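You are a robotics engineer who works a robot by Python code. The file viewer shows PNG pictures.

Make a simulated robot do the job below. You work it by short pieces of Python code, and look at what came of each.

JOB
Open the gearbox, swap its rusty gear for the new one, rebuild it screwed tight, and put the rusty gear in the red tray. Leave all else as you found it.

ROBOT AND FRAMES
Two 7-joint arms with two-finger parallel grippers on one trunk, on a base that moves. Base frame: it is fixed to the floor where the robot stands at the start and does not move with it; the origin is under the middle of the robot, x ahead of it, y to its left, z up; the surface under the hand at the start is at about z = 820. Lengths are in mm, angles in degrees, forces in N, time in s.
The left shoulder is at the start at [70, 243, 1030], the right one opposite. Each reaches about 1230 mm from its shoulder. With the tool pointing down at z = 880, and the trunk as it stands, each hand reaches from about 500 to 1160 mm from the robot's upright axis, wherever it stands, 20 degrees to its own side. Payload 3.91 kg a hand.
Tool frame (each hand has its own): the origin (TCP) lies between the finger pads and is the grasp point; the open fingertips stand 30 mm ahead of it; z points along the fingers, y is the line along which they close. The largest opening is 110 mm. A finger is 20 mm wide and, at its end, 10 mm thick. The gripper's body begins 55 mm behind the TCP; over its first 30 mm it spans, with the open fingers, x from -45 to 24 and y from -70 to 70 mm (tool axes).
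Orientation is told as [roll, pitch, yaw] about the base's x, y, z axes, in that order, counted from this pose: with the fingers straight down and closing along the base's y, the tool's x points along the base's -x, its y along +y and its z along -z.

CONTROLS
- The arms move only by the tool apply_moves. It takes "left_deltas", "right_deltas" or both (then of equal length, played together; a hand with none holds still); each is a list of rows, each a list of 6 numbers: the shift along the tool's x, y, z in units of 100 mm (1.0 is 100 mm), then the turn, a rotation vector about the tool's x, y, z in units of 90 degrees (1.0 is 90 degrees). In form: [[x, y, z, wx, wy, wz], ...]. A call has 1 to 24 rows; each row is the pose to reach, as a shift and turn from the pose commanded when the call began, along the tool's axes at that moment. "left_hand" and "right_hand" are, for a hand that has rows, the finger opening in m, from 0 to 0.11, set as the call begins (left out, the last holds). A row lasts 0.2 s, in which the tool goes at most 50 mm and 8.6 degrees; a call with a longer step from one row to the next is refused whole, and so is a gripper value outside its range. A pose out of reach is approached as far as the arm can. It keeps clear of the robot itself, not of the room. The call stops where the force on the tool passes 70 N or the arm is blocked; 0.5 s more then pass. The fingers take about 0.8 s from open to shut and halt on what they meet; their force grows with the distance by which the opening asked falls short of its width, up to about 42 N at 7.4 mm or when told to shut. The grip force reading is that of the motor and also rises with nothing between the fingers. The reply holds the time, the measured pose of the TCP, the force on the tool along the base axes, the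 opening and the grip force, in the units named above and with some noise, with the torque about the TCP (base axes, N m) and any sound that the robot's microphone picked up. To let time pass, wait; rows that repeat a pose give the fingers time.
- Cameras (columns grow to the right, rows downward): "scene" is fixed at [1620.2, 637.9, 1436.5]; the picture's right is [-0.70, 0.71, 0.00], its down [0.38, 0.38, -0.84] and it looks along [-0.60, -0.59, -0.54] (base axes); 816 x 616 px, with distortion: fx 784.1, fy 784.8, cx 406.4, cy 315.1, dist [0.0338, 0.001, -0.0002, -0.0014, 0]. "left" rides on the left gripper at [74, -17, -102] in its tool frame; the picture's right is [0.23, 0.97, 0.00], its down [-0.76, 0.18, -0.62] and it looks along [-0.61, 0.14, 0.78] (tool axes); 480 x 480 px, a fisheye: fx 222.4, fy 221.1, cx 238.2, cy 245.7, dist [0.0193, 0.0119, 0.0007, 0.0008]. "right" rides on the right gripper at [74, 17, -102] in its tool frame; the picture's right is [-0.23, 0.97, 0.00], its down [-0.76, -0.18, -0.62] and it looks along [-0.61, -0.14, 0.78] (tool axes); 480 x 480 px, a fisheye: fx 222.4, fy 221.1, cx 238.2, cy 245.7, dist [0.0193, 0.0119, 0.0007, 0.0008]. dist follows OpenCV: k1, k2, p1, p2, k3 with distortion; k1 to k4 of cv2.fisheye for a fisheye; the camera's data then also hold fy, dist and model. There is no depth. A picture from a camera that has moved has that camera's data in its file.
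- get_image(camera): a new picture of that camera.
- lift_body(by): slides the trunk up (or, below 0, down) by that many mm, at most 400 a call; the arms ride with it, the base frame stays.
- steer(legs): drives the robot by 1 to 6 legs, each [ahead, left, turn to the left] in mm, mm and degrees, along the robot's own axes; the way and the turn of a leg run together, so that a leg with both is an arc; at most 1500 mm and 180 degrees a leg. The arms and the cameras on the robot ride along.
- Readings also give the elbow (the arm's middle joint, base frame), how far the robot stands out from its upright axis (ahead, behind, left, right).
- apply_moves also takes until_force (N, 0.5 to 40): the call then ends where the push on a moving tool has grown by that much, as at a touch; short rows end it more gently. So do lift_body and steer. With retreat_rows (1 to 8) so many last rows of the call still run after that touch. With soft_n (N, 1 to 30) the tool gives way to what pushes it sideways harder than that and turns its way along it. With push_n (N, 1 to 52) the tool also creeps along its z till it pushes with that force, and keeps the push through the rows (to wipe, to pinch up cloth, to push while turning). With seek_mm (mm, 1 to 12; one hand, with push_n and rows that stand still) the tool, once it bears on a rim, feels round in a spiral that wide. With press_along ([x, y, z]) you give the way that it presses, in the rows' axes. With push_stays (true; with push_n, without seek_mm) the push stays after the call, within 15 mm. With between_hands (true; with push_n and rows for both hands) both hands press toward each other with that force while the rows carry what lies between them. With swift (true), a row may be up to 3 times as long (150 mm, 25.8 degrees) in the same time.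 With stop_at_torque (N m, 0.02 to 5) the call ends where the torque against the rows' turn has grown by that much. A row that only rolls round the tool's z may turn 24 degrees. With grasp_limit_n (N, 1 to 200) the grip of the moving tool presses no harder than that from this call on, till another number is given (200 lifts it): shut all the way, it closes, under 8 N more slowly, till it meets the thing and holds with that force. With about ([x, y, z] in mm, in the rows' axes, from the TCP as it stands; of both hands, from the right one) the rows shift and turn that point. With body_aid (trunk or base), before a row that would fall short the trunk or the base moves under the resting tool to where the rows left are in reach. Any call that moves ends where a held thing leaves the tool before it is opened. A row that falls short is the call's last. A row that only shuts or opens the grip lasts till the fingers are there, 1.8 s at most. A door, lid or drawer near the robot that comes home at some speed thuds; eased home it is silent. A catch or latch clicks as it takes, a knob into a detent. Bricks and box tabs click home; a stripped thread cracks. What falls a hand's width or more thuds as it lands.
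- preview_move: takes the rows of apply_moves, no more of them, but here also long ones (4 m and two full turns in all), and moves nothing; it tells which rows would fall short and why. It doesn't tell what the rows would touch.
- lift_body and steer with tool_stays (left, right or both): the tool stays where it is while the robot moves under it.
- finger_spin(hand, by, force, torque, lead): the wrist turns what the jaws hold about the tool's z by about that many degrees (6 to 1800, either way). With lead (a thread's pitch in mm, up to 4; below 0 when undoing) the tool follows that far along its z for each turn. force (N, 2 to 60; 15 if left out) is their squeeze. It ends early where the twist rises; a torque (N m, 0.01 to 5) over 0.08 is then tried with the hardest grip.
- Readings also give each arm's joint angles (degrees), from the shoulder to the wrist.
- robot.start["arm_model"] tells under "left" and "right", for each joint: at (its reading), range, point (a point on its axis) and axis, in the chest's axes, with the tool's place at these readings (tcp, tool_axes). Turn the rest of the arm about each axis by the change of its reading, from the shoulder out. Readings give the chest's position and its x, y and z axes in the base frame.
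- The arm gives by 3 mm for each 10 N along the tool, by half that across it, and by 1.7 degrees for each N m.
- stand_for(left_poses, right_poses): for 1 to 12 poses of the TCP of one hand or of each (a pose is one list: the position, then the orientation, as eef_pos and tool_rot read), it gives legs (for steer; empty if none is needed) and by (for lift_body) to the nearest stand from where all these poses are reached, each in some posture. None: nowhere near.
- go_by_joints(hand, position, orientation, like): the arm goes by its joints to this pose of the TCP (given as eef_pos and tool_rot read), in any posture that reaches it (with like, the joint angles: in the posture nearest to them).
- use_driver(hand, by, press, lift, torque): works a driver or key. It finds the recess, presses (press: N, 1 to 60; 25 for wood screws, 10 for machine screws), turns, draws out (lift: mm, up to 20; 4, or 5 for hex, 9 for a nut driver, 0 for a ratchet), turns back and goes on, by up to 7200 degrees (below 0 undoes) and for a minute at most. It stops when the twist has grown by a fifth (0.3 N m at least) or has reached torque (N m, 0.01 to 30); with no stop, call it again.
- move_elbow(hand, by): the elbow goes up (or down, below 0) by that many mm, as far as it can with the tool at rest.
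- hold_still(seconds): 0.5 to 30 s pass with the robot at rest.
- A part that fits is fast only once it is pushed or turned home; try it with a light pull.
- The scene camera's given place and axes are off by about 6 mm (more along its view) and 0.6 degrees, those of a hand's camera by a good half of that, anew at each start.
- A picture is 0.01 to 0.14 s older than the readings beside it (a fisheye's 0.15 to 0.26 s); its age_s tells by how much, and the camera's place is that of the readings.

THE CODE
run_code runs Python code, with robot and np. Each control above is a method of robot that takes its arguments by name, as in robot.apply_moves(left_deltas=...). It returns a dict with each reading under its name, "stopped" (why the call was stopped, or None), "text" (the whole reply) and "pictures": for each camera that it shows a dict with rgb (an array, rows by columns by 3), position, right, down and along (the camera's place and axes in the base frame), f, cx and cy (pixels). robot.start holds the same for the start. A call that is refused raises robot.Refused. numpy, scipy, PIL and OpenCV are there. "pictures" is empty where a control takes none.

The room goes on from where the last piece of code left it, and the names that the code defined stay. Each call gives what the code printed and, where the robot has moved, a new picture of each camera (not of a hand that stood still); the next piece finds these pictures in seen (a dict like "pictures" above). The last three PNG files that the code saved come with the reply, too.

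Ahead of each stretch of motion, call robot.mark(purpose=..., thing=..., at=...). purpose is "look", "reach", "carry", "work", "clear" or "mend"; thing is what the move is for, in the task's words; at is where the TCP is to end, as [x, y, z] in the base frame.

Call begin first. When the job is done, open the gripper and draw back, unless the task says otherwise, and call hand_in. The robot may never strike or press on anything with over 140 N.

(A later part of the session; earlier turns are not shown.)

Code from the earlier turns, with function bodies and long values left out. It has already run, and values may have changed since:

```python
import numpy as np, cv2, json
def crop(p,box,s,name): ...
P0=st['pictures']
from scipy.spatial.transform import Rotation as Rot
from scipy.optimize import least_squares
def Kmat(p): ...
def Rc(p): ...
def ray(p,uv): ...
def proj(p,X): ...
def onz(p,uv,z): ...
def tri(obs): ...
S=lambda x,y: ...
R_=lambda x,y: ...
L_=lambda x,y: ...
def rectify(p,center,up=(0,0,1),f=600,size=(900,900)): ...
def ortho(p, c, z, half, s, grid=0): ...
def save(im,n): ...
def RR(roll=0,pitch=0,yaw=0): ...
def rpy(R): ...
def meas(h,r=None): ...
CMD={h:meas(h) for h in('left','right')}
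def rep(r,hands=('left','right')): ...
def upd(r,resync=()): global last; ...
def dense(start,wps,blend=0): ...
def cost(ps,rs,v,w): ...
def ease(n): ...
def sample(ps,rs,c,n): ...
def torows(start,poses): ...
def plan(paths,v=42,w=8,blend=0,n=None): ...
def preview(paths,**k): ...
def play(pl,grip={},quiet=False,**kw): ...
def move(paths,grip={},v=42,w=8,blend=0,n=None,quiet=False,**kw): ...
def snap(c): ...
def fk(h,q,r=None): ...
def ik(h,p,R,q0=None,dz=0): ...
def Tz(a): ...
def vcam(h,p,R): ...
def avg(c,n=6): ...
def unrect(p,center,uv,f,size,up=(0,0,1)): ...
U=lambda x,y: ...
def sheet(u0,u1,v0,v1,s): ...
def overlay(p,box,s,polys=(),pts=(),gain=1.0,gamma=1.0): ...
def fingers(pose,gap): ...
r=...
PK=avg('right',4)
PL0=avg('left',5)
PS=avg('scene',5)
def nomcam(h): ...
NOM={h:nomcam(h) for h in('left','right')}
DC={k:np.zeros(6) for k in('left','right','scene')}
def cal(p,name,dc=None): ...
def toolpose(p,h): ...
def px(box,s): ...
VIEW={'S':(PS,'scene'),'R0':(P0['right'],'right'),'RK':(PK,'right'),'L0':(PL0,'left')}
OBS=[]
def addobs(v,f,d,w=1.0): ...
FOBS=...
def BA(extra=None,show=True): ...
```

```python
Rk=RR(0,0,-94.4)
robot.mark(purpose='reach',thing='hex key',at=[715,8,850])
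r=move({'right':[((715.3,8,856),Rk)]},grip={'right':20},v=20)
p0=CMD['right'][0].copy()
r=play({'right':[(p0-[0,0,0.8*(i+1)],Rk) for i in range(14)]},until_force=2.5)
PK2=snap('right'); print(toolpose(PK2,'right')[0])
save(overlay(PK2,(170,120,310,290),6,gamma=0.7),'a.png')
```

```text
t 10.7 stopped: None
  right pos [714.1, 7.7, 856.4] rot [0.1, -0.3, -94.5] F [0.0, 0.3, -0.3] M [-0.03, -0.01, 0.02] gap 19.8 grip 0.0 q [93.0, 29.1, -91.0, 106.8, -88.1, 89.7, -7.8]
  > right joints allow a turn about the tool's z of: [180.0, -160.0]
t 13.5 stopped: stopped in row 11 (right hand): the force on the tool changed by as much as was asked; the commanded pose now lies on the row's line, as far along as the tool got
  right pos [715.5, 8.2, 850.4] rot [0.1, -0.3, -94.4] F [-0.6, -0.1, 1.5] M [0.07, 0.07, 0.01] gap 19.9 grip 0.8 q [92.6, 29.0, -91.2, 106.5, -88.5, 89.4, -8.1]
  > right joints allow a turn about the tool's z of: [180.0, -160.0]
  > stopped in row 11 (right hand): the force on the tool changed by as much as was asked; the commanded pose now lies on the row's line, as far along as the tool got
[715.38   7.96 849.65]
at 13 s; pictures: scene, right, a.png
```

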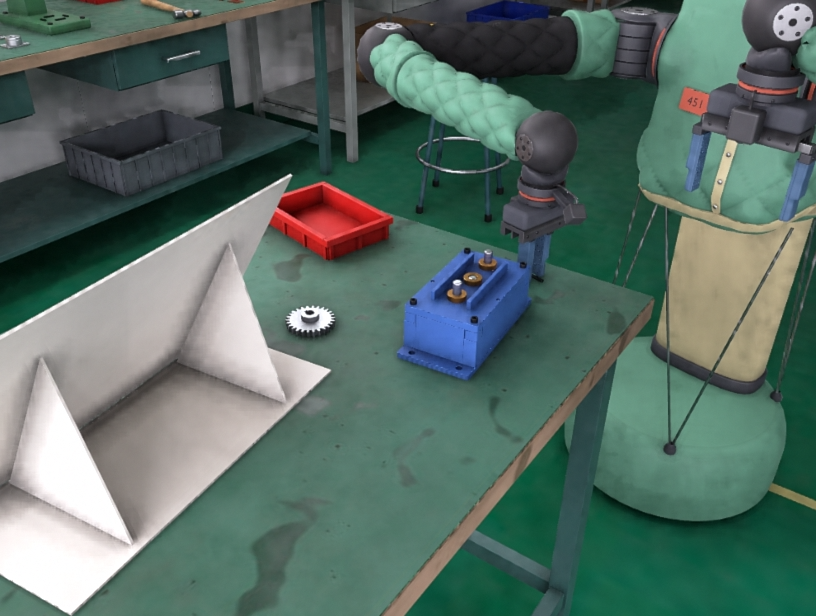

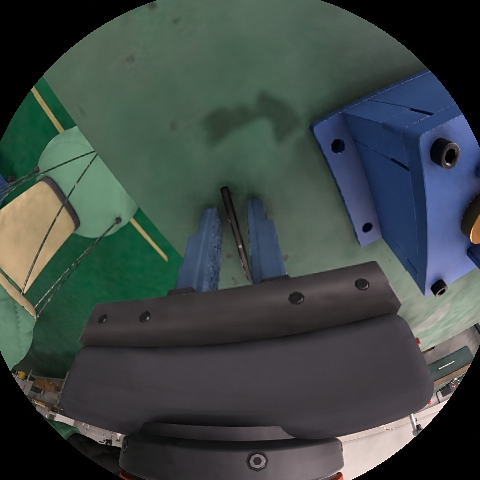

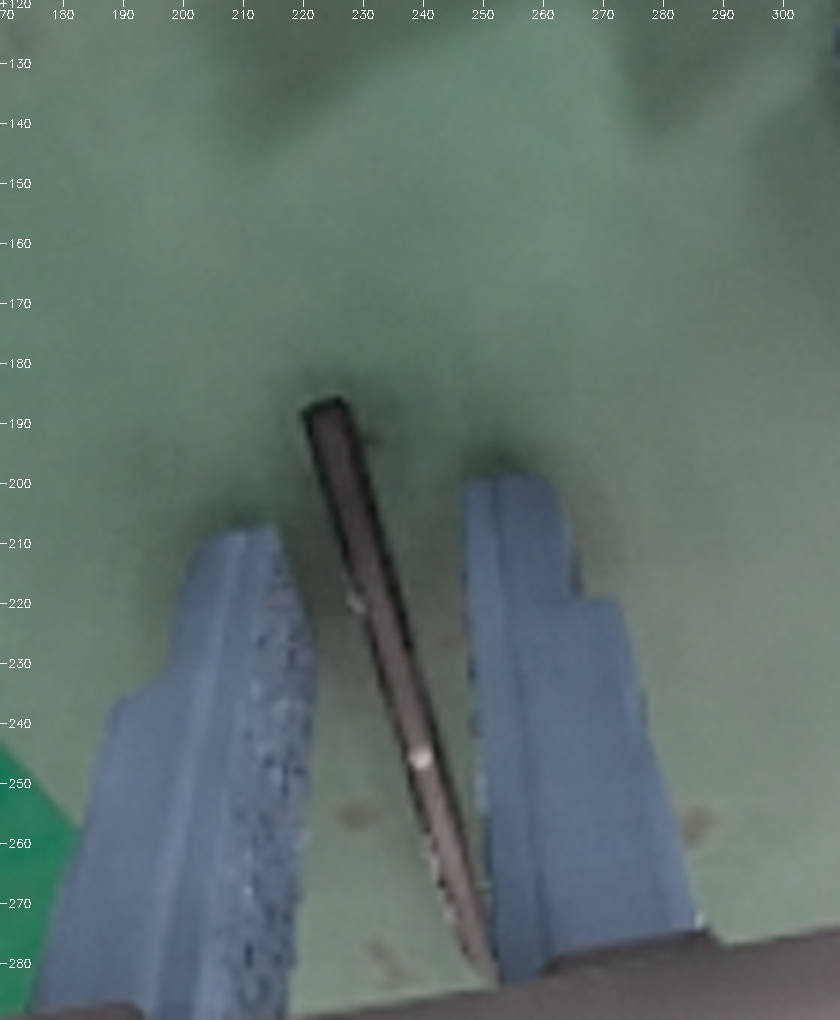

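```python
KEYPOSE=(np.array([714.0,8.2,850.8]),Rk)
r=play({'right':[KEYPOSE]*5},grip={'right':0})
PK3=snap('right')
def Rx(a): return Rot.from_euler('x',a,degrees=True).as_matrix()
HR=(np.array([720.,-20,950]),Rx(65)@RR(0,0,-270))
wr=[((714,8,885),Rk)]
for t in np.linspace(0.1,1,10):
    s=np.clip((t-0.3)/0.7,0,1); wr.append((np.array([714+6*t,8-28*t,885+65*min(1,t*2.2)]),Rx(65*s)@RR(0,0,-94.4-175.6*t)))
RLh=RR(-25,0,0); top=HR[0]+HR[1]@np.array([-75,0,27.1]); HLpre=(top-RLh[:,2]*52,RLh)
pr=plan({'right':wr},blend=15)['right']; n=len(pr); pl_=plan({'left':[HLpre]},n=14)['left']
PLN={'right':pr,'left':[CMD['left']]*(n-14)+pl_}
idx=np.linspace(0,n-1,24).round().astype(int)
print(n,robot.preview_move(**{h+'_deltas':torows(CMD[h],[PLN[h][i] for i in idx]) for h in PLN})['text'])
q=None
for p,R in pr[::3]+[pr[-1]]:
    q,e,el=ik('right',p,R,q); print(q.round(),round(e,1),el.round(),(p+R@NOM['right'][0]).round())
print(HLpre[0],ik('left',*HLpre))
save(overlay(PK3,(170,120,310,290),6,gamma=0.7),'a.png')
```

```text
t 14.9 stopped: None
  right pos [712.7, 8.2, 850.0] rot [0.0, 0.1, -94.4] F [-0.3, 0.2, 0.9] M [-0.07, -0.03, 0.02] gap 4.2 grip 41.7 q [92.4, 29.2, -91.0, 106.9, -88.4, 89.1, -8.0]
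  > right joints allow a turn about the tool's z of: [180.0, -160.0]
26 every row is in reach
[ 93.  29. -90. 105. -87.  90.  -9.] 0.0 [ 561. -469. 1059.] [737.  81. 976.]
[ 95.  29. -90. 105. -85.  91.  14.] 0.0 [ 559. -471. 1078.] [ 764.   62. 1006.]
[ 97.  29. -90. 105. -83.  92.  37.] 0.0 [ 556. -474. 1093.] [ 784.   34. 1025.]
[ 97.  32. -87. 106. -80.  86.  57.] 0.0 [ 544. -499. 1088.] [ 792.  -13. 1042.]
[ 94.  36. -85. 107. -78.  78.  76.] 0.0 [ 528. -530. 1070.] [ 790.  -62. 1038.]
[ 91.  39. -83. 109. -75.  69.  93.] 0.0 [ 510. -557. 1047.] [ 778. -102. 1013.]
[ 88.  43. -81. 110. -71.  59. 109.] 0.0 [ 493. -581. 1025.] [ 758. -130.  982.]
[ 85.  45. -80. 110. -64.  50. 124.] 0.0 [ 475. -601. 1002.] [ 732. -143.  951.]
[ 81.  47. -78. 111. -56.  43. 135.] 0.0 [ 461. -614.  978.] [ 707. -144.  929.]
[ 81.  47. -78. 111. -55.  41. 136.] 0.0 [ 459. -615.  975.] [ 703. -144.  926.]
[ 720.     58.23 1053.65] (array([  82.72,   36.03,  -58.42,  105.83,  -79.44,   94.38, -108.91]), np.float64(0.000609402057452083), array([524.2 , 535.13, 991.38]))
at 15 s; pictures: scene, right, a.png
```

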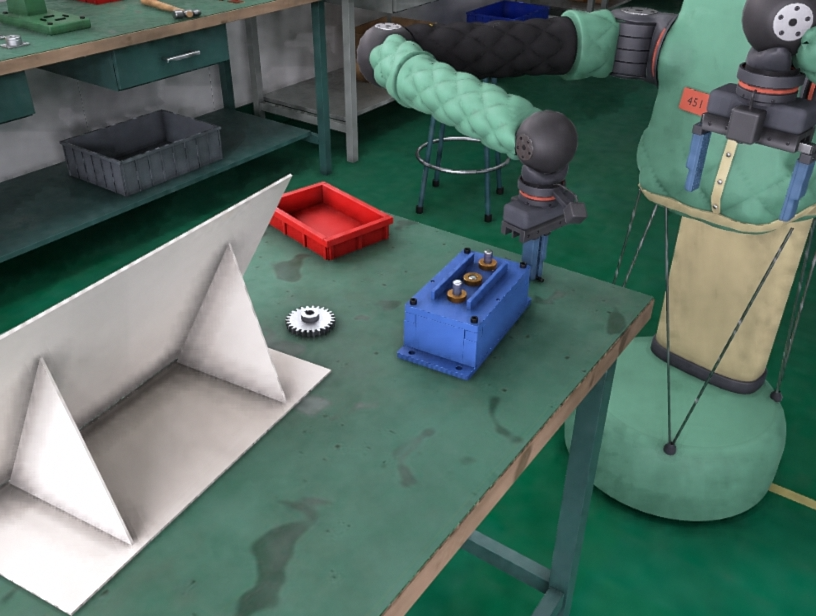

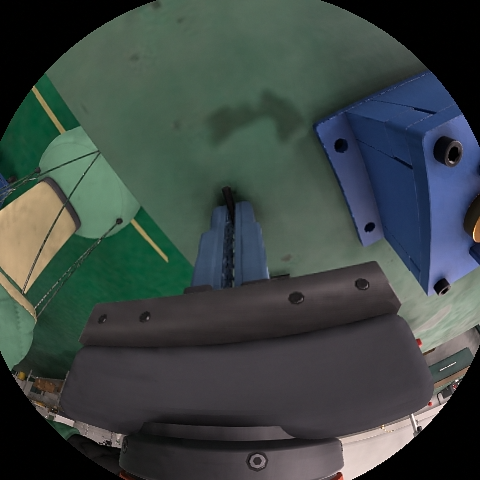

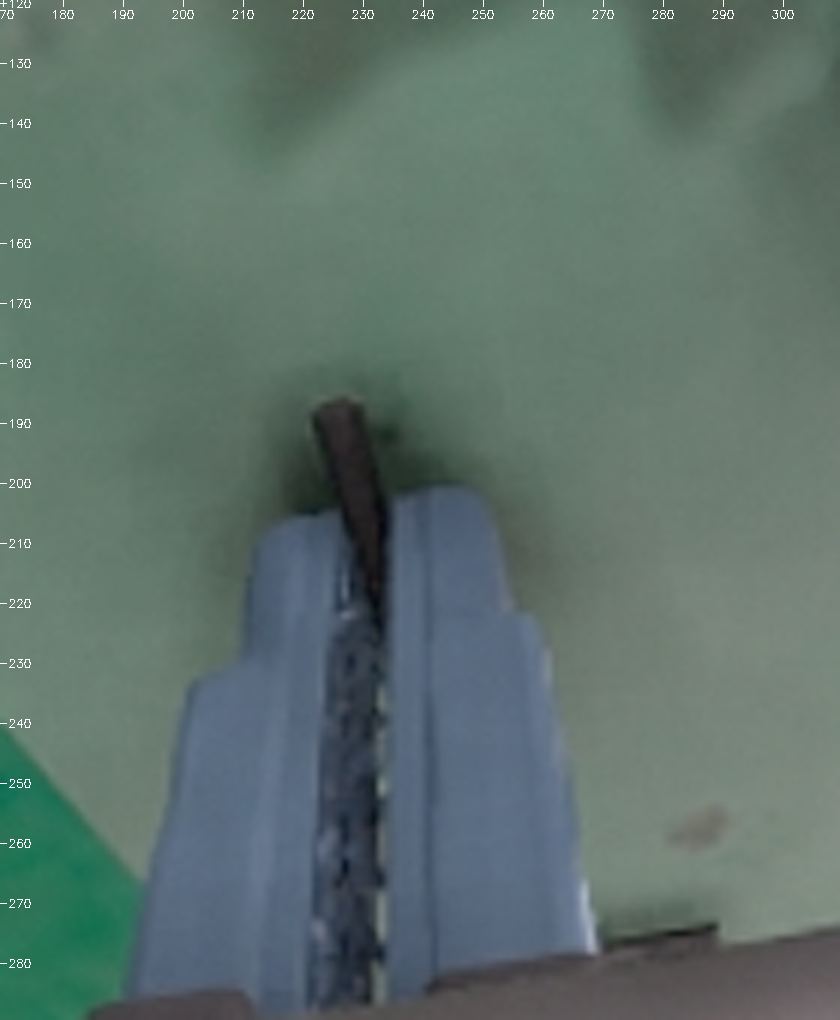

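```python
RLh=RR(-25,0,0)@Tz(-30); HLpre=(top-RLh[:,2]*52,RLh)
robot.mark(purpose='carry',thing='hex key',at=[720,-20,950])
r=move({'right':[((714,8.2,885),Rk)]},v=20,quiet=True)
if not r['stopped']:
    pr=plan({'right':wr[1:]},blend=10,w=8.3)['right']; n=len(pr); pl_=plan({'left':[HLpre]},n=14)['left']; print(n)
    r=play({'right':pr,'left':[CMD['left']]*(n-14)+pl_},grip={'left':36})
HL1=avg('left',4); HR1=avg('right',4); HS1=avg('scene',3)
save(overlay(HL1,(170,130,320,300),6,gamma=0.7),'a.png')
save(overlay(HR1,(160,130,310,300),6,gamma=0.7),'b.png')
save(overlay(HS1,(490,100,640,250),6,gamma=0.7),'c.png')
```

```text
25
t 22.2 stopped: None
  right pos [719.2, -19.8, 949.9] rot [-0.3, -65.2, 90.3] F [-0.4, -0.5, 0.2] M [-0.03, 0.03, -0.02] gap 4.2 grip 42.1 q [79.5, 47.7, -75.8, 112.4, -57.5, 42.0, 138.6]
  left pos [718.0, 57.4, 1057.0] rot [-21.9, 12.2, 27.8] F [0.5, 0.1, -0.2] M [0.06, 0.0, -0.05] gap 35.9 grip 0.1 q [92.8, 39.9, -70.2, 107.4, -73.1, 86.2, -79.5]
  > left joints allow a turn about the tool's z of: [90.0, -260.0]
  > right joints allow a turn about the tool's z of: [110.0, -320.0]
at 22 s; pictures: scene, right, left, a.png, b.png, c.png
```

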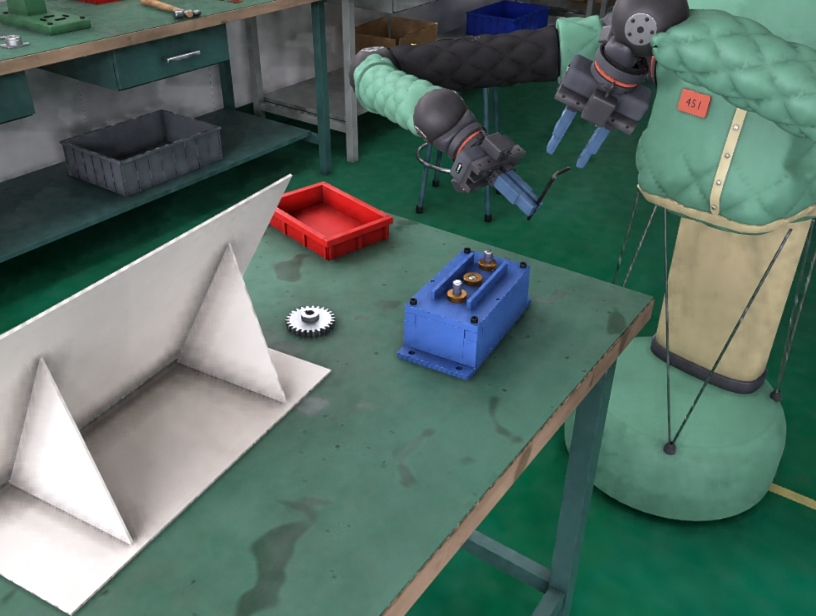

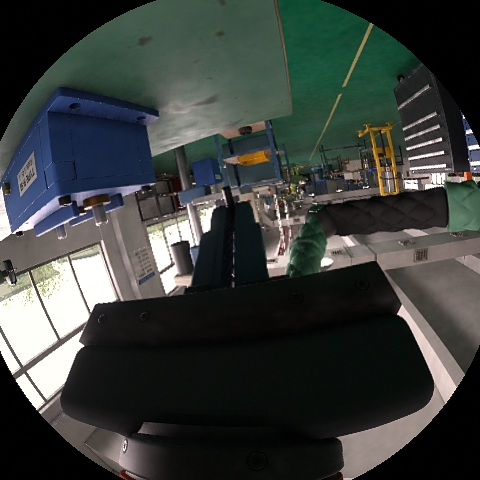

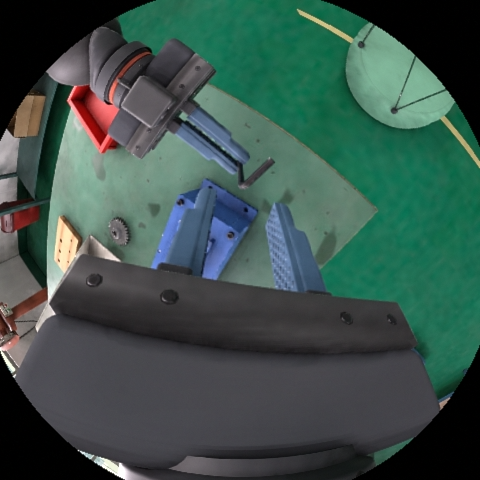

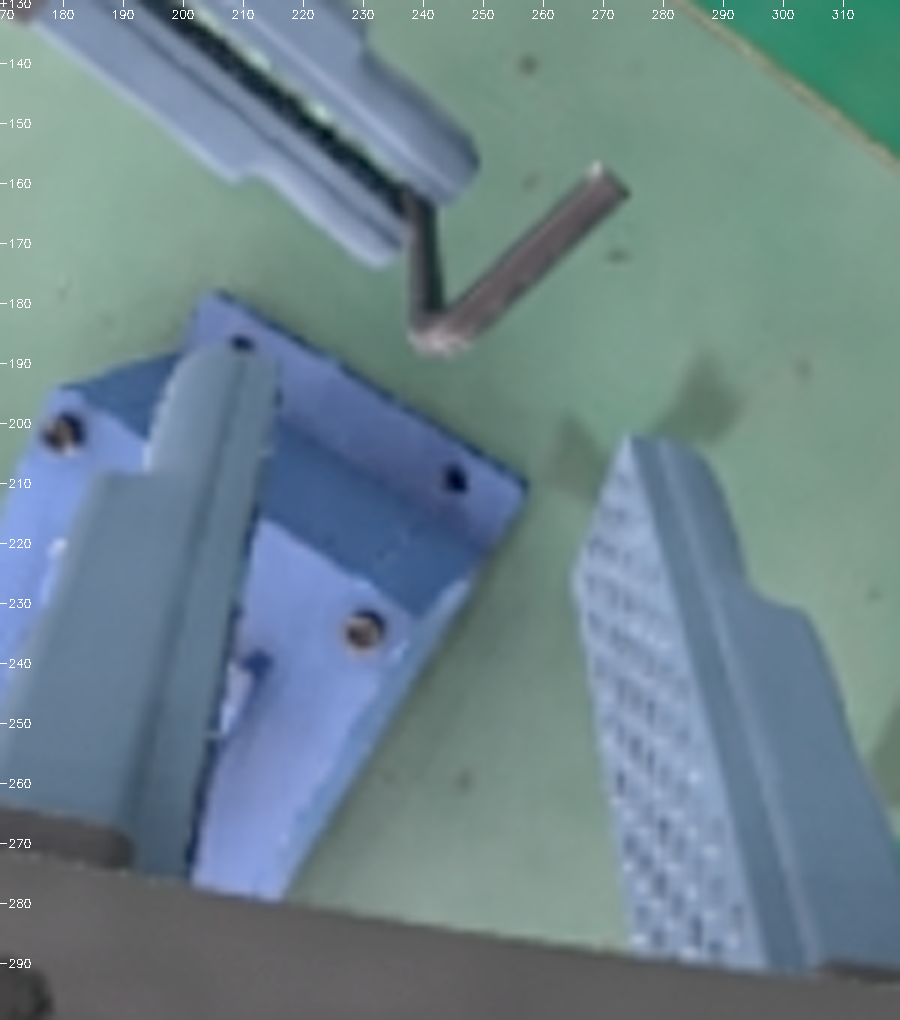

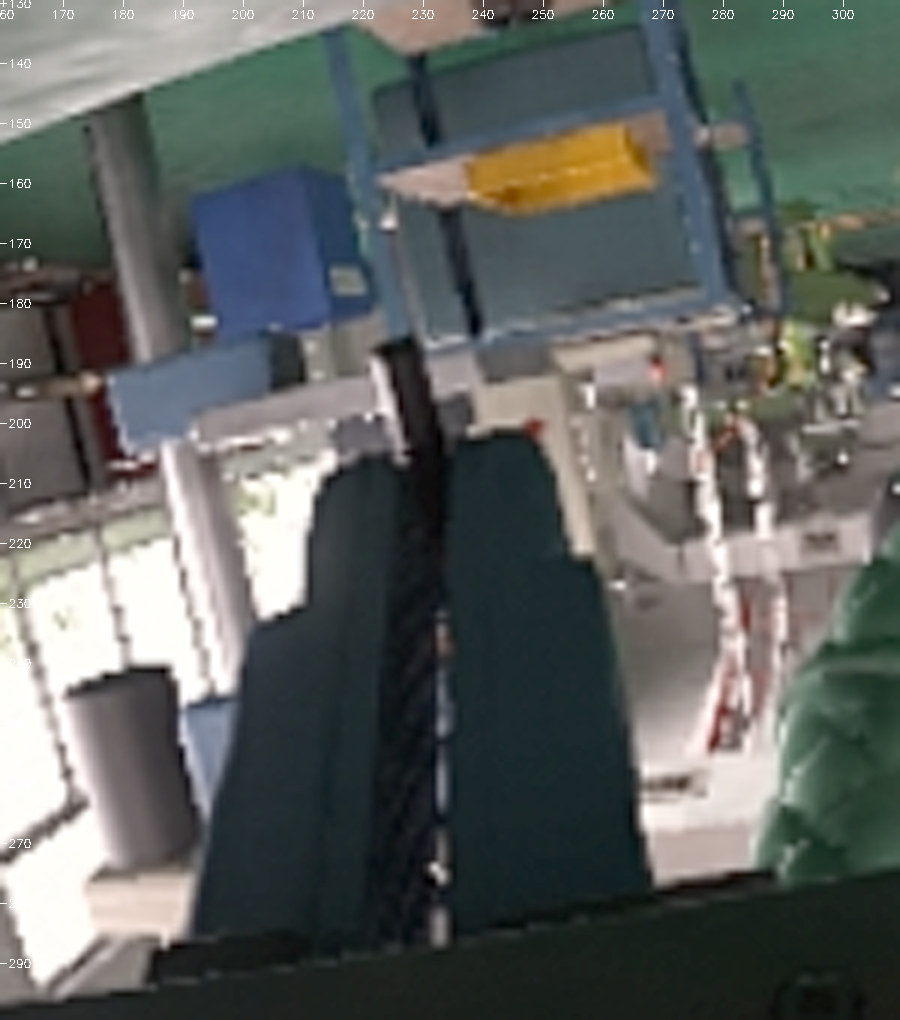

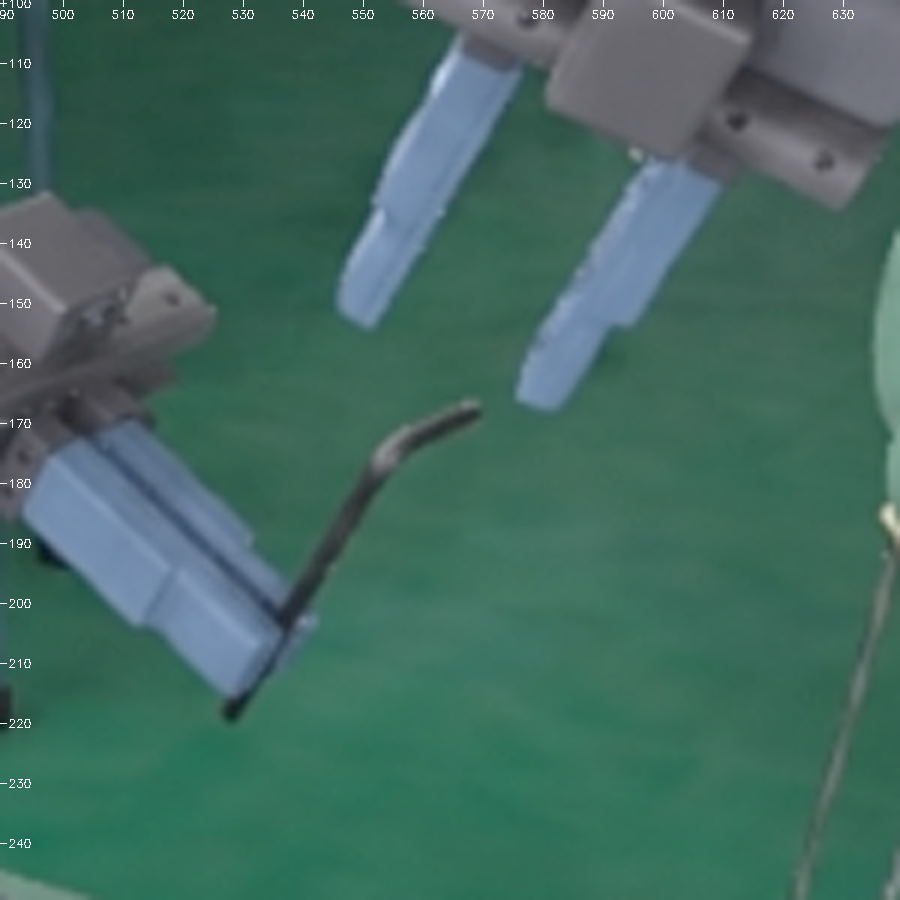

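```python
VIEW.update(LH=(HL1,'left'),RH=(HR1,'right'),SH=(HS1,'scene'),RK2=(PK2,'right'))
addobs('LH',px((170,130),6),dict(sNR=(63,434),sNL=(364,632),fNR=(242,343),fNL=(456,479),kS=(612,180)))
addobs('SH',px((490,100),6),dict(kS=(477,410),kT=(231,714)))
addobs('RH',px((160,130),6),dict(kT=(394,343)))
addobs('RK2',px((170,120),6),dict(ktip=(325,405)))
f_=px((170,130),6)
FOBS+=[('LH',(10,-18,30),f_(277,352)),('LH',(10,18,30),f_(630,435)),('LH',(-10,18,30),f_(573,570))]
f_=px((170,120),6)
FOBS+=[('RK2',(10,-10,30),f_(275,524)),('RK2',(10,10,30),f_(462,482))]
save(overlay(PK2,(300,100,480,310),5,gamma=0.7),'a.png')
save(overlay(HL1,(40,70,200,290),5,gamma=0.7),'b.png')
save(overlay(HR1,(0,80,170,250),6,gamma=0.6),'c.png')
X=BA()
```

```text
left [-1.71  0.25  6.79 -0.69 -0.35  0.58] sd [0.56 0.65 0.9  0.2  0.14 0.13]
right [ 3.7  -1.29 -1.58  0.29 -0.14 -0.15] sd [0.53 0.57 0.72 0.2  0.17 0.1 ]
scene [-3.46  1.56  5.49  0.3  -0.21 -0.75] sd [4.58 5.03 6.38 0.25 0.24 0.3 ]
dL [900.73  86.2  889.17] sd [0.95 1.12 1.26] []
dR [928.22  -7.96 888.73] sd [0.96 1.13 1.22] []
fNL [790.52  40.14 824.15] sd [0.61 0.53 1.52] [('RK', [0.7, 0.0]), ('L0', [-0.3, -1.1]), ('LH', [0.7, 0.5])]
fNR [809.98 -27.42 824.63] sd [0.61 0.77 1.37] [('LH', [1.2, 1.3])]
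kS [684.72  31.18 998.31] sd [0.53 0.52 1.39] []
kT [719.39  -6.17 916.66] sd [0.5  1.33 0.4 ] [('SH', [0.4, -0.8])]
ktip [716.29  31.1  820.82] sd [0.51 0.74 1.55] [('L0', [-1.5, -0.2])]
sFL [963.77  99.01 893.12] sd [1.08 1.34 1.37] []
sFR [988.59  14.26 893.46] sd [1.16 1.36 1.34] []
sNL [807.06  54.03 894.18] sd [0.54 0.46 0.98] [('LH', [0.4, 0.7])]
sNR [831.29 -30.87 894.2 ] sd [0.5  0.61 0.92] []
shF [938.86  46.09 913.9 ] sd [0.98 1.2  1.22] []
shM [890.51  31.62 896.75] sd [0.74 0.87 1.12] []
shN [843.33  18.91 913.75] sd [0.59 0.57 0.9 ] [('S', [0.2, 0.8])]
fingers [ 0.7 -0.8 -1.  -0.1  1.2  1.1  0.3 -1.2 -0.9 -0.1  0.5 -0.4  0.1  0.8  1.1 -0.1  0.7 -0.1 -1.1 -2.6 -2.2 -1.   0.9  1.  -2.5 -1.6 -1.6  0.8  0.6
 -0.4 -1.5  0.6] cost 50.15108612772648
at 22 s; pictures: a.png, b.png, c.png
```

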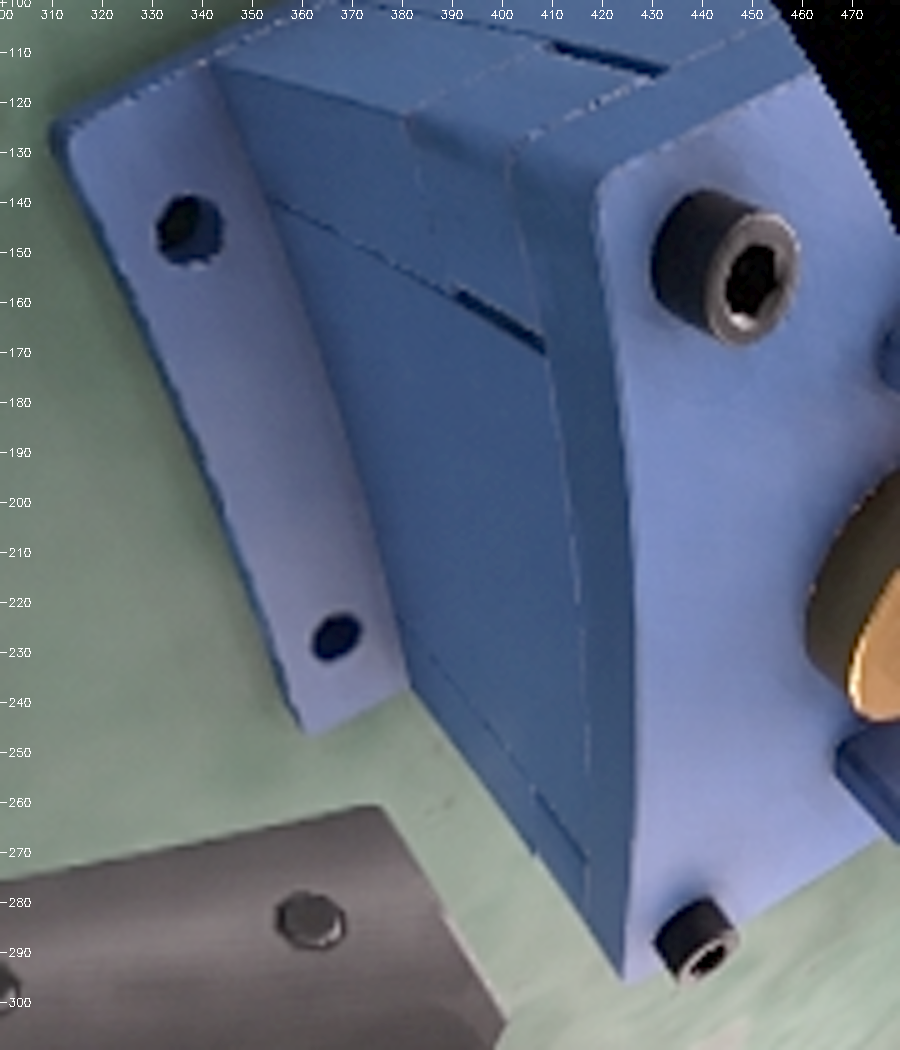

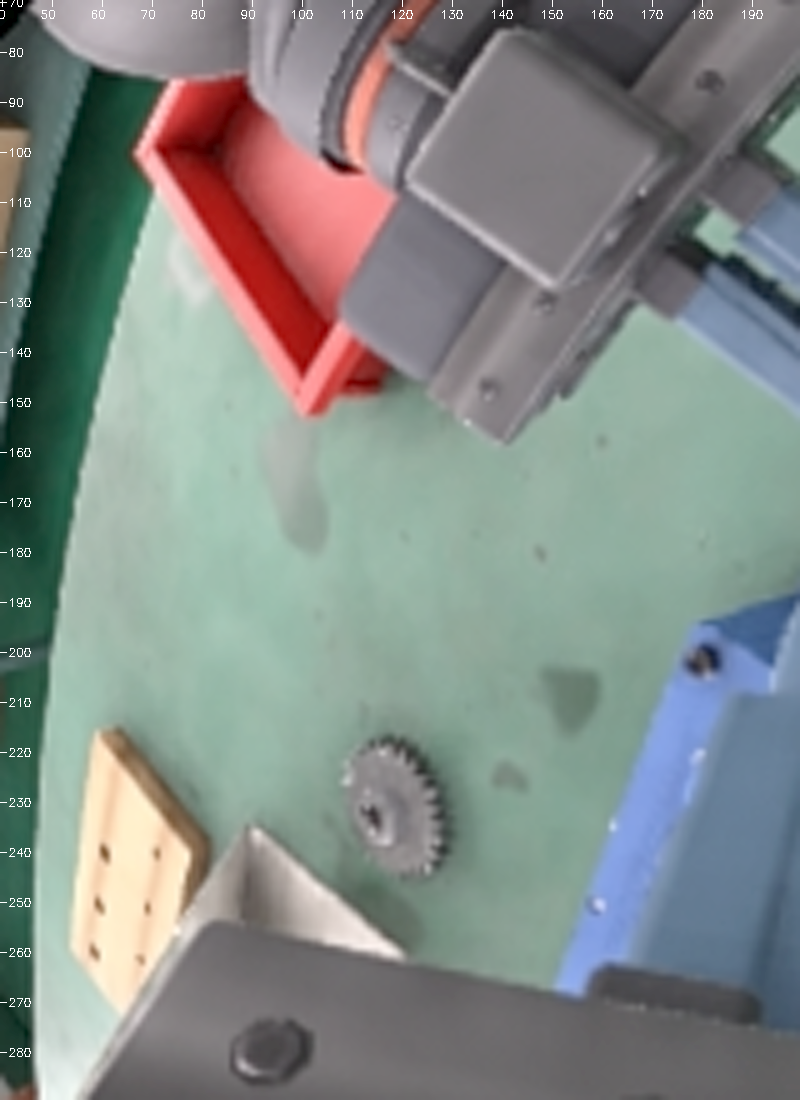

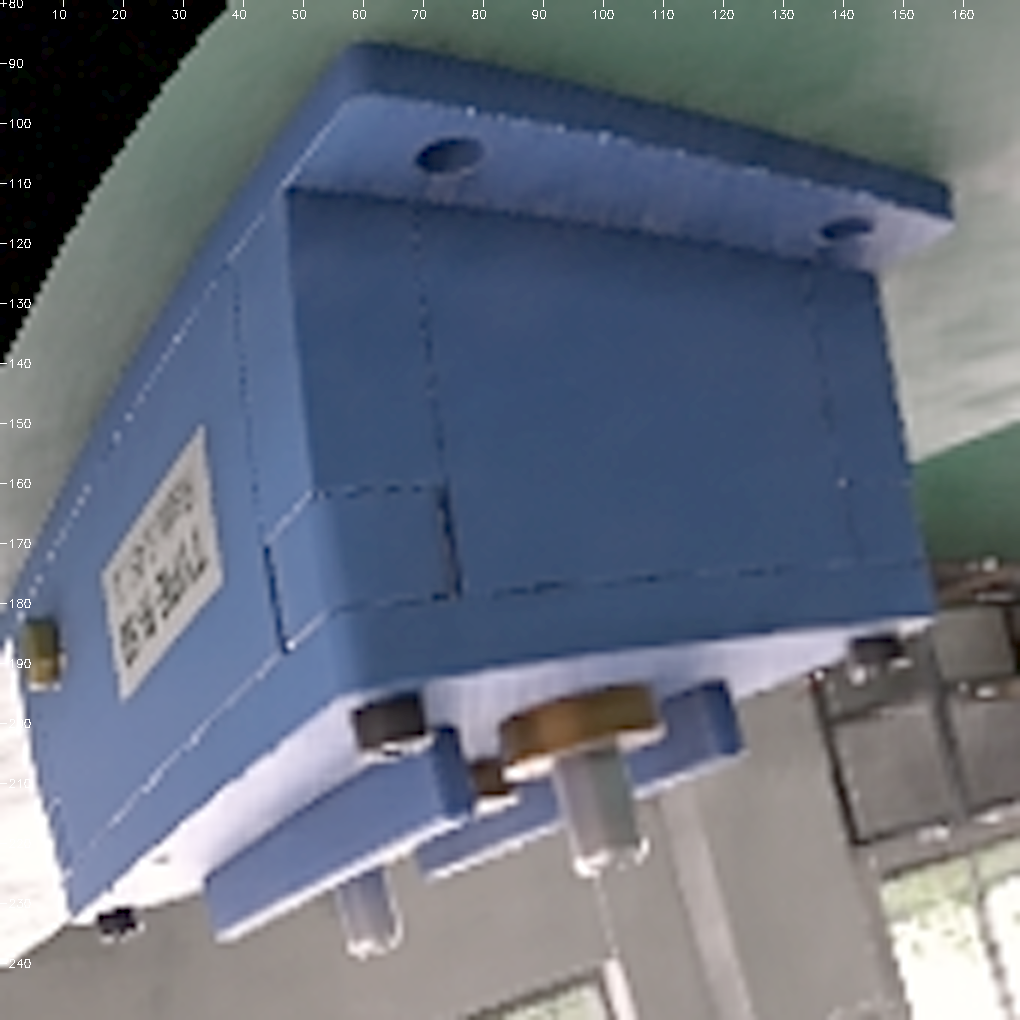

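```python
for h,P in(('left',HL1),('right',HR1)):
    print(h,'cmd',CMD[h][0],rpy(CMD[h][1]),'read',meas(h)[0],rpy(meas(h)[1]),'cam',toolpose(P,h)[0],rpy(toolpose(P,h)[1]))
addobs('RK2',px((300,100),5),dict(sNL=(753,276),sNR=(707,956),fNL=(190,231),fNR=(336,637)))
addobs('LH',px((40,70),5),dict(dR=(596,905)))
addobs('RH',px((0,80),6),dict(fNR=(450,155),fNL=(847,228),sNR=(393,744),shN=(613,862),shF=(374,943),dR=(160,859)))
DV={}
def calv(v,dc=None,dv=None):
    p,c=VIEW[v]; d=DV.get(v,np.zeros(6)) if dv is None else dv
    q=dict(p); Q=Rot.from_rotvec(np.radians(d[3:])).as_matrix(); M=Q@Rc(p)
    if c=='scene': return cal(p,c,dc)
    t=toolpose(p,c)[0]
    q.update(position=t+Q@(np.array(p['position'])-t)+d[:3],right=M[:,0],down=M[:,1],along=M[:,2]); return cal(q,c,dc)
def BA(extra=None,show=True,sp=0.8,sr=0.12):
    names=sorted({o[1] for o in OBS}); names=[n for n in names if sum(o[1]==n for o in OBS)>1]
    X0=[tri([(cal(*VIEW[o[0]]),o[2]) for o in OBS if o[1]==n])[0] for n in names]; cams=['left','right','scene']
    ob=[o for o in OBS if o[1] in names]; vs=[v for v in VIEW if VIEW[v][1]!='scene']; n0=18+6*len(vs)
    TP={v:toolpose(*VIEW[v]) for v in vs}
    def f(x):
        dc={c:x[6*i:6*i+6] for i,c in enumerate(cams)}; X=dict(zip(names,x[n0:].reshape(-1,3))); dv=dict(zip(vs,x[18:n0].reshape(-1,6)))
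        V={v:calv(v,dc[c],dv.get(v,np.zeros(6))) for v,(p,c) in VIEW.items()}
        r=[(proj(V[v],X[k])-uv)/0.4*w for v,k,uv,w in ob]
        for v,xt,uv in FOBS:
            p,R=TP[v]; r.append((proj(cal(*VIEW[v],dc[VIEW[v][1]]),p+R@np.array(xt))-uv)/0.8)
        for c in cams: r.append(dc[c]/(np.array([6,6,10,.6,.6,.6]) if c=='scene' else np.array([3,3,5,.35,.35,.35])))
        for v in vs: r.append(dv[v]/np.array([sp,sp,sp,sr,sr,sr]))
        if extra: r.append(np.atleast_1d(extra(X)))
        return np.concatenate(r)
    s=least_squares(f,np.r_[np.concatenate([DC[c] for c in cams]),np.concatenate([DV.get(v,np.zeros(6)) for v in vs]),np.ravel(X0)],loss='soft_l1',f_scale=2,max_nfev=15)
    for i,c in enumerate(cams): DC[c]=s.x[6*i:6*i+6].copy()
    DV.update(zip(vs,s.x[18:n0].reshape(-1,6)))
    X=dict(zip(names,s.x[n0:].reshape(-1,3))); sd=np.sqrt(np.diag(np.linalg.inv(s.jac.T@s.jac)))
    if show:
        for i,c in enumerate(cams): print(c,DC[c],'sd',sd[6*i:6*i+6])
        for v in vs: print(' view',v,DV[v])
        for i,n in enumerate(names): print(n,X[n],'sd',sd[n0+3*i:n0+3+3*i],[(o[0],(s.fun[2*j:2*j+2]*0.4/o[3]).round(1).tolist()) for j,o in enumerate(ob) if o[1]==n and np.abs(s.fun[2*j:2*j+2]).max()>1.5])
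        print('fingers',(0.8*s.fun[2*len(ob):2*len(ob)+2*len(FOBS)]).round(1),'cost',s.cost)
    return X
X=BA()
pr_,Rr_=toolpose(HR1,'right'); print('tip in right tool',Rr_.T@(X['kT']-pr_-DV['RH'][:3]),'short',Rr_.T@(X['kS']-pr_-DV['RH'][:3]))
```

```text
left cmd [ 720.     58.23 1053.65] [-21.99  12.2   27.62] read [ 718.    57.4 1057. ] [-21.9  12.2  27.8] cam [ 717.03   56.83 1056.63] [-21.89  12.01  27.66]
right cmd [720. -20. 950.] [  0. -65.  90.] read [719.2 -19.8 949.9] [ -0.3 -65.2  90.3] cam [719.64 -19.05 949.59] [ -0.74 -65.39  90.69]
left [-1.86  0.4   9.12 -0.39 -0.39  0.2 ] sd [0.58 0.63 0.72 0.22 0.18 0.16]
right [ 2.75 -1.58 -2.51  0.16  0.18  0.13] sd [0.56 0.45 0.59 0.15 0.18 0.13]
scene [ 0.35 -3.64 16.33  0.17 -0.28 -0.53] sd [4.26 4.32 6.06 0.22 0.23 0.25]
 view R0 [-0.45  0.32 -0.06 -0.02  0.01  0.1 ]
 view RK [ 0.35  0.13 -0.01  0.01 -0.04  0.01]
 view L0 [-0.41 -0.63  0.57 -0.12  0.07 -0.02]
 view LH [ 0.77  2.97 -0.02  0.18 -0.04  0.01]
 view RH [-0.16 -1.51 -1.04 -0.04  0.04 -0.07]
 view RK2 [ 0.03 -0.11  0.42 -0.03 -0.03 -0.04]
dL [900.13  87.52 892.07] sd [0.92 1.04 0.99] []
dR [927.51  -5.49 891.64] sd [0.88 0.85 0.85] []
fNL [790.08  41.27 827.93] sd [0.52 0.57 0.91] [('L0', [-0.0, -0.6])]
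fNR [809.72 -25.52 827.84] sd [0.54 0.62 0.86] [('LH', [0.6, 0.8])]
kS [686.19  33.63 998.8 ] sd [0.69 0.86 1.26] []
kT [719.39  -5.55 915.49] sd [0.62 1.11 0.78] []
ktip [716.61  31.71 822.65] sd [0.58 0.8  1.31] []
sFL [962.93 100.41 896.53] sd [1.07 1.23 1.08] []
sFR [987.22  16.11 896.68] sd [1.1  1.19 1.07] []
sNL [806.4   55.18 896.56] sd [0.61 0.59 0.76] []
sNR [830.63 -28.84 896.59] sd [0.55 0.63 0.72] []
shF [937.96  47.7  916.46] sd [0.98 1.05 0.88] []
shM [889.41  33.02 899.04] sd [0.78 0.85 0.91] []
shN [842.3   20.4  916.31] sd [0.61 0.65 0.73] []
fingers [ 0.8 -0.5 -1.1  0.1  1.3  1.2  0.6 -0.8 -1.4 -0.1  0.7 -0.2 -0.4  0.6  0.7 -0.7  0.1 -0.3  0.6 -1.6 -0.8  0.3  1.3  0.9 -1.3 -1.2 -0.7  1.6  0.7
 -0.1 -1.6  0.7] cost 50.30615399267083
tip in right tool [23.81  0.27 27.41] short [-68.41  33.01  28.27]
at 22 s; pictures: none, as the robot has not moved
```

```python
def toolv(v):
    p,R=toolpose(*VIEW[v]); d=DV[v]; return p+d[:3],Rot.from_rotvec(np.radians(d[3:])).as_matrix()@R
pr_,Rr_=toolv('RH'); pl0,Rl0=toolv('LH')
kT=X['kT']; kS=X['kS']; kB=pr_+Rr_@np.array([-69,0,27.4])
f1=px((170,130),6); f2=px((490,100),6)
kB2,e_=tri([(calv('LH'),f1(432,343)),(calv('SH'),f2(397,444))]); print(kB,kB2,e_)
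for n_,P in(('T',kT),('B',kB),('B2',kB2),('S',kS)): print(n_,'in left tool',Rl0.T@(P-pl0))
ax=(kT-kB)/np.linalg.norm(kT-kB); print('axis in left tool',Rl0.T@ax,np.linalg.norm(kT-kB))
save(overlay(calv('LH'),(190,130,310,230),9,[[kT,kB,kS]]+fingers((pl0,Rl0),36)+fingers((pr_,Rr_),4.2),gamma=0.7),'a.png')
save(overlay(calv('SH'),(490,100,640,250),6,[[kT,kB,kS]]+fingers((pl0,Rl0),36)+fingers((pr_,Rr_),4.2),gamma=0.7),'b.png')
```

```text
[719.29  33.13 999.84] [717.42  33.06 998.9 ] [0.11 0.11]
T in left tool [ -0.73  -1.04 155.52]
B in left tool [-0.86 -1.15 62.73]
B2 in left tool [ 0.61  0.08 63.6 ]
S in left tool [27.38 16.16 63.38]
axis in left tool [0. 0. 1.] 92.79177099563499
at 22 s; pictures: a.png, b.png
```

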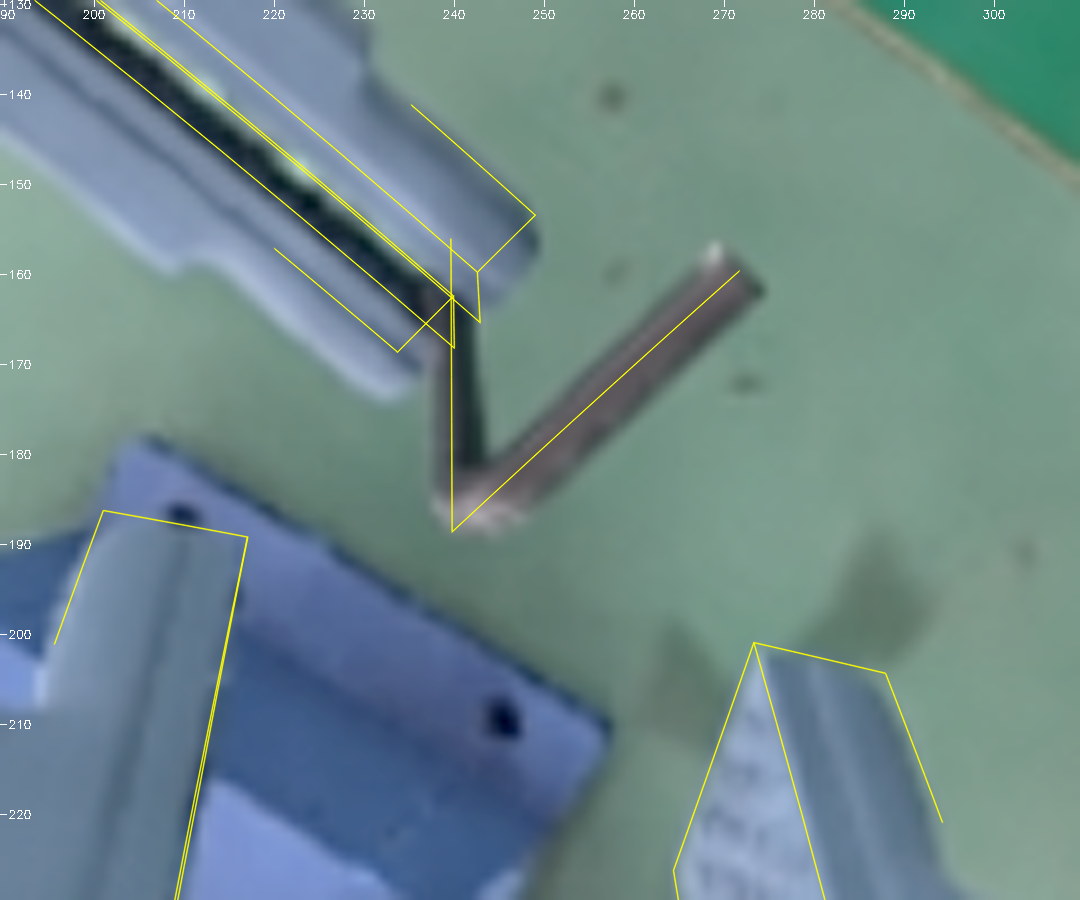

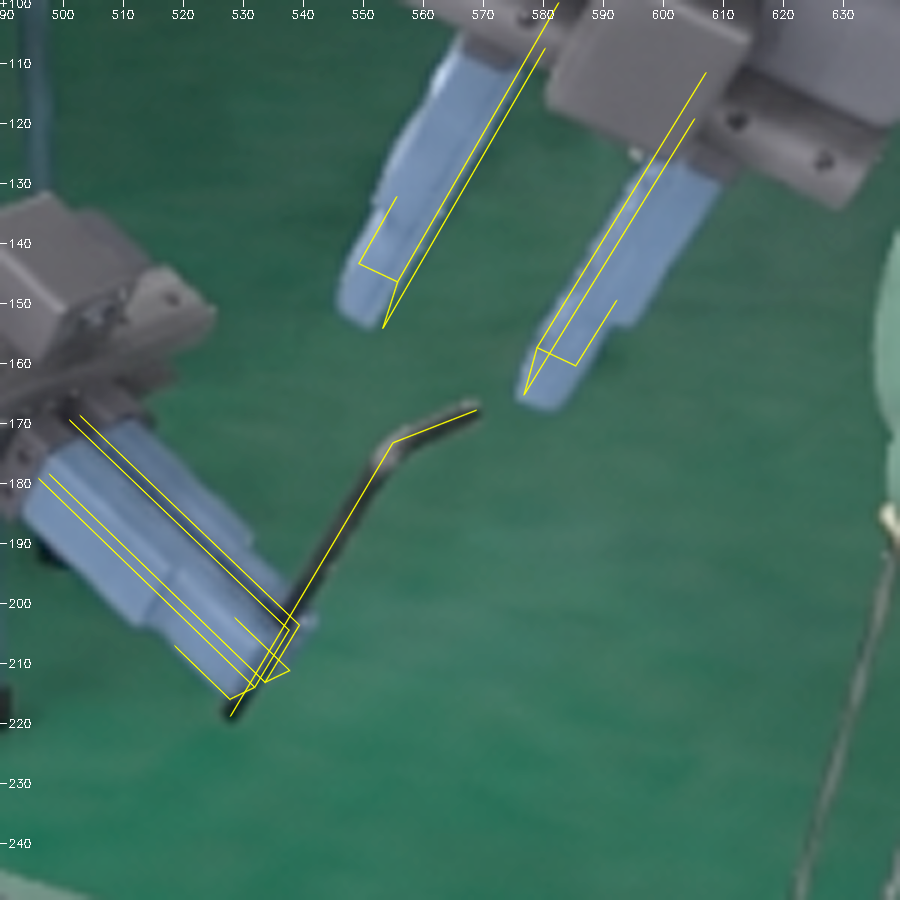

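```python
p0,Ra=CMD['left']; tgt=(p0+Ra@np.array([-0.3,-0.6,68]),Ra@Tz(30.5))
robot.mark(purpose='reach',thing='hex key',at=list(map(float,tgt[0])))
r=move({'left':[(p0+Ra@np.array([-0.3,-0.6,25]),Ra@Tz(25)),tgt]},grip={'left':22},v=18,blend=8)
HL2=avg('left',4); HS2=avg('scene',3)
print(CMD['left'][0],toolpose(HL2,'left')[0])
pl2,Rl2=toolpose(HL2,'left')
axis=[pl2+Rl2@np.array(v) for v in[(0,0,88),(0,0,-5),(33,0,-5)]]
save(overlay(cal(HL2,'left'),(180,130,310,290),7,[axis]+fingers((pl2,Rl2),22),gamma=0.7),'a.png')
save(overlay(HS2,(490,100,640,250),6,gamma=0.7),'b.png')
```

```text
t 24.0 stopped: None
  left pos [717.0, 29.5, 992.4] rot [-25.0, -0.1, -0.2] F [-0.3, 0.5, -0.4] M [-0.01, 0.0, 0.02] gap 21.6 grip 0.0 q [87.2, 38.0, -70.4, 109.1, -78.8, 83.8, -108.3]
  > left joints allow a turn about the tool's z of: [60.0, -320.0]
[720.56  29.16 992.18] [716.6   29.28 993.13]
at 24 s; pictures: scene, left, a.png, b.png
```

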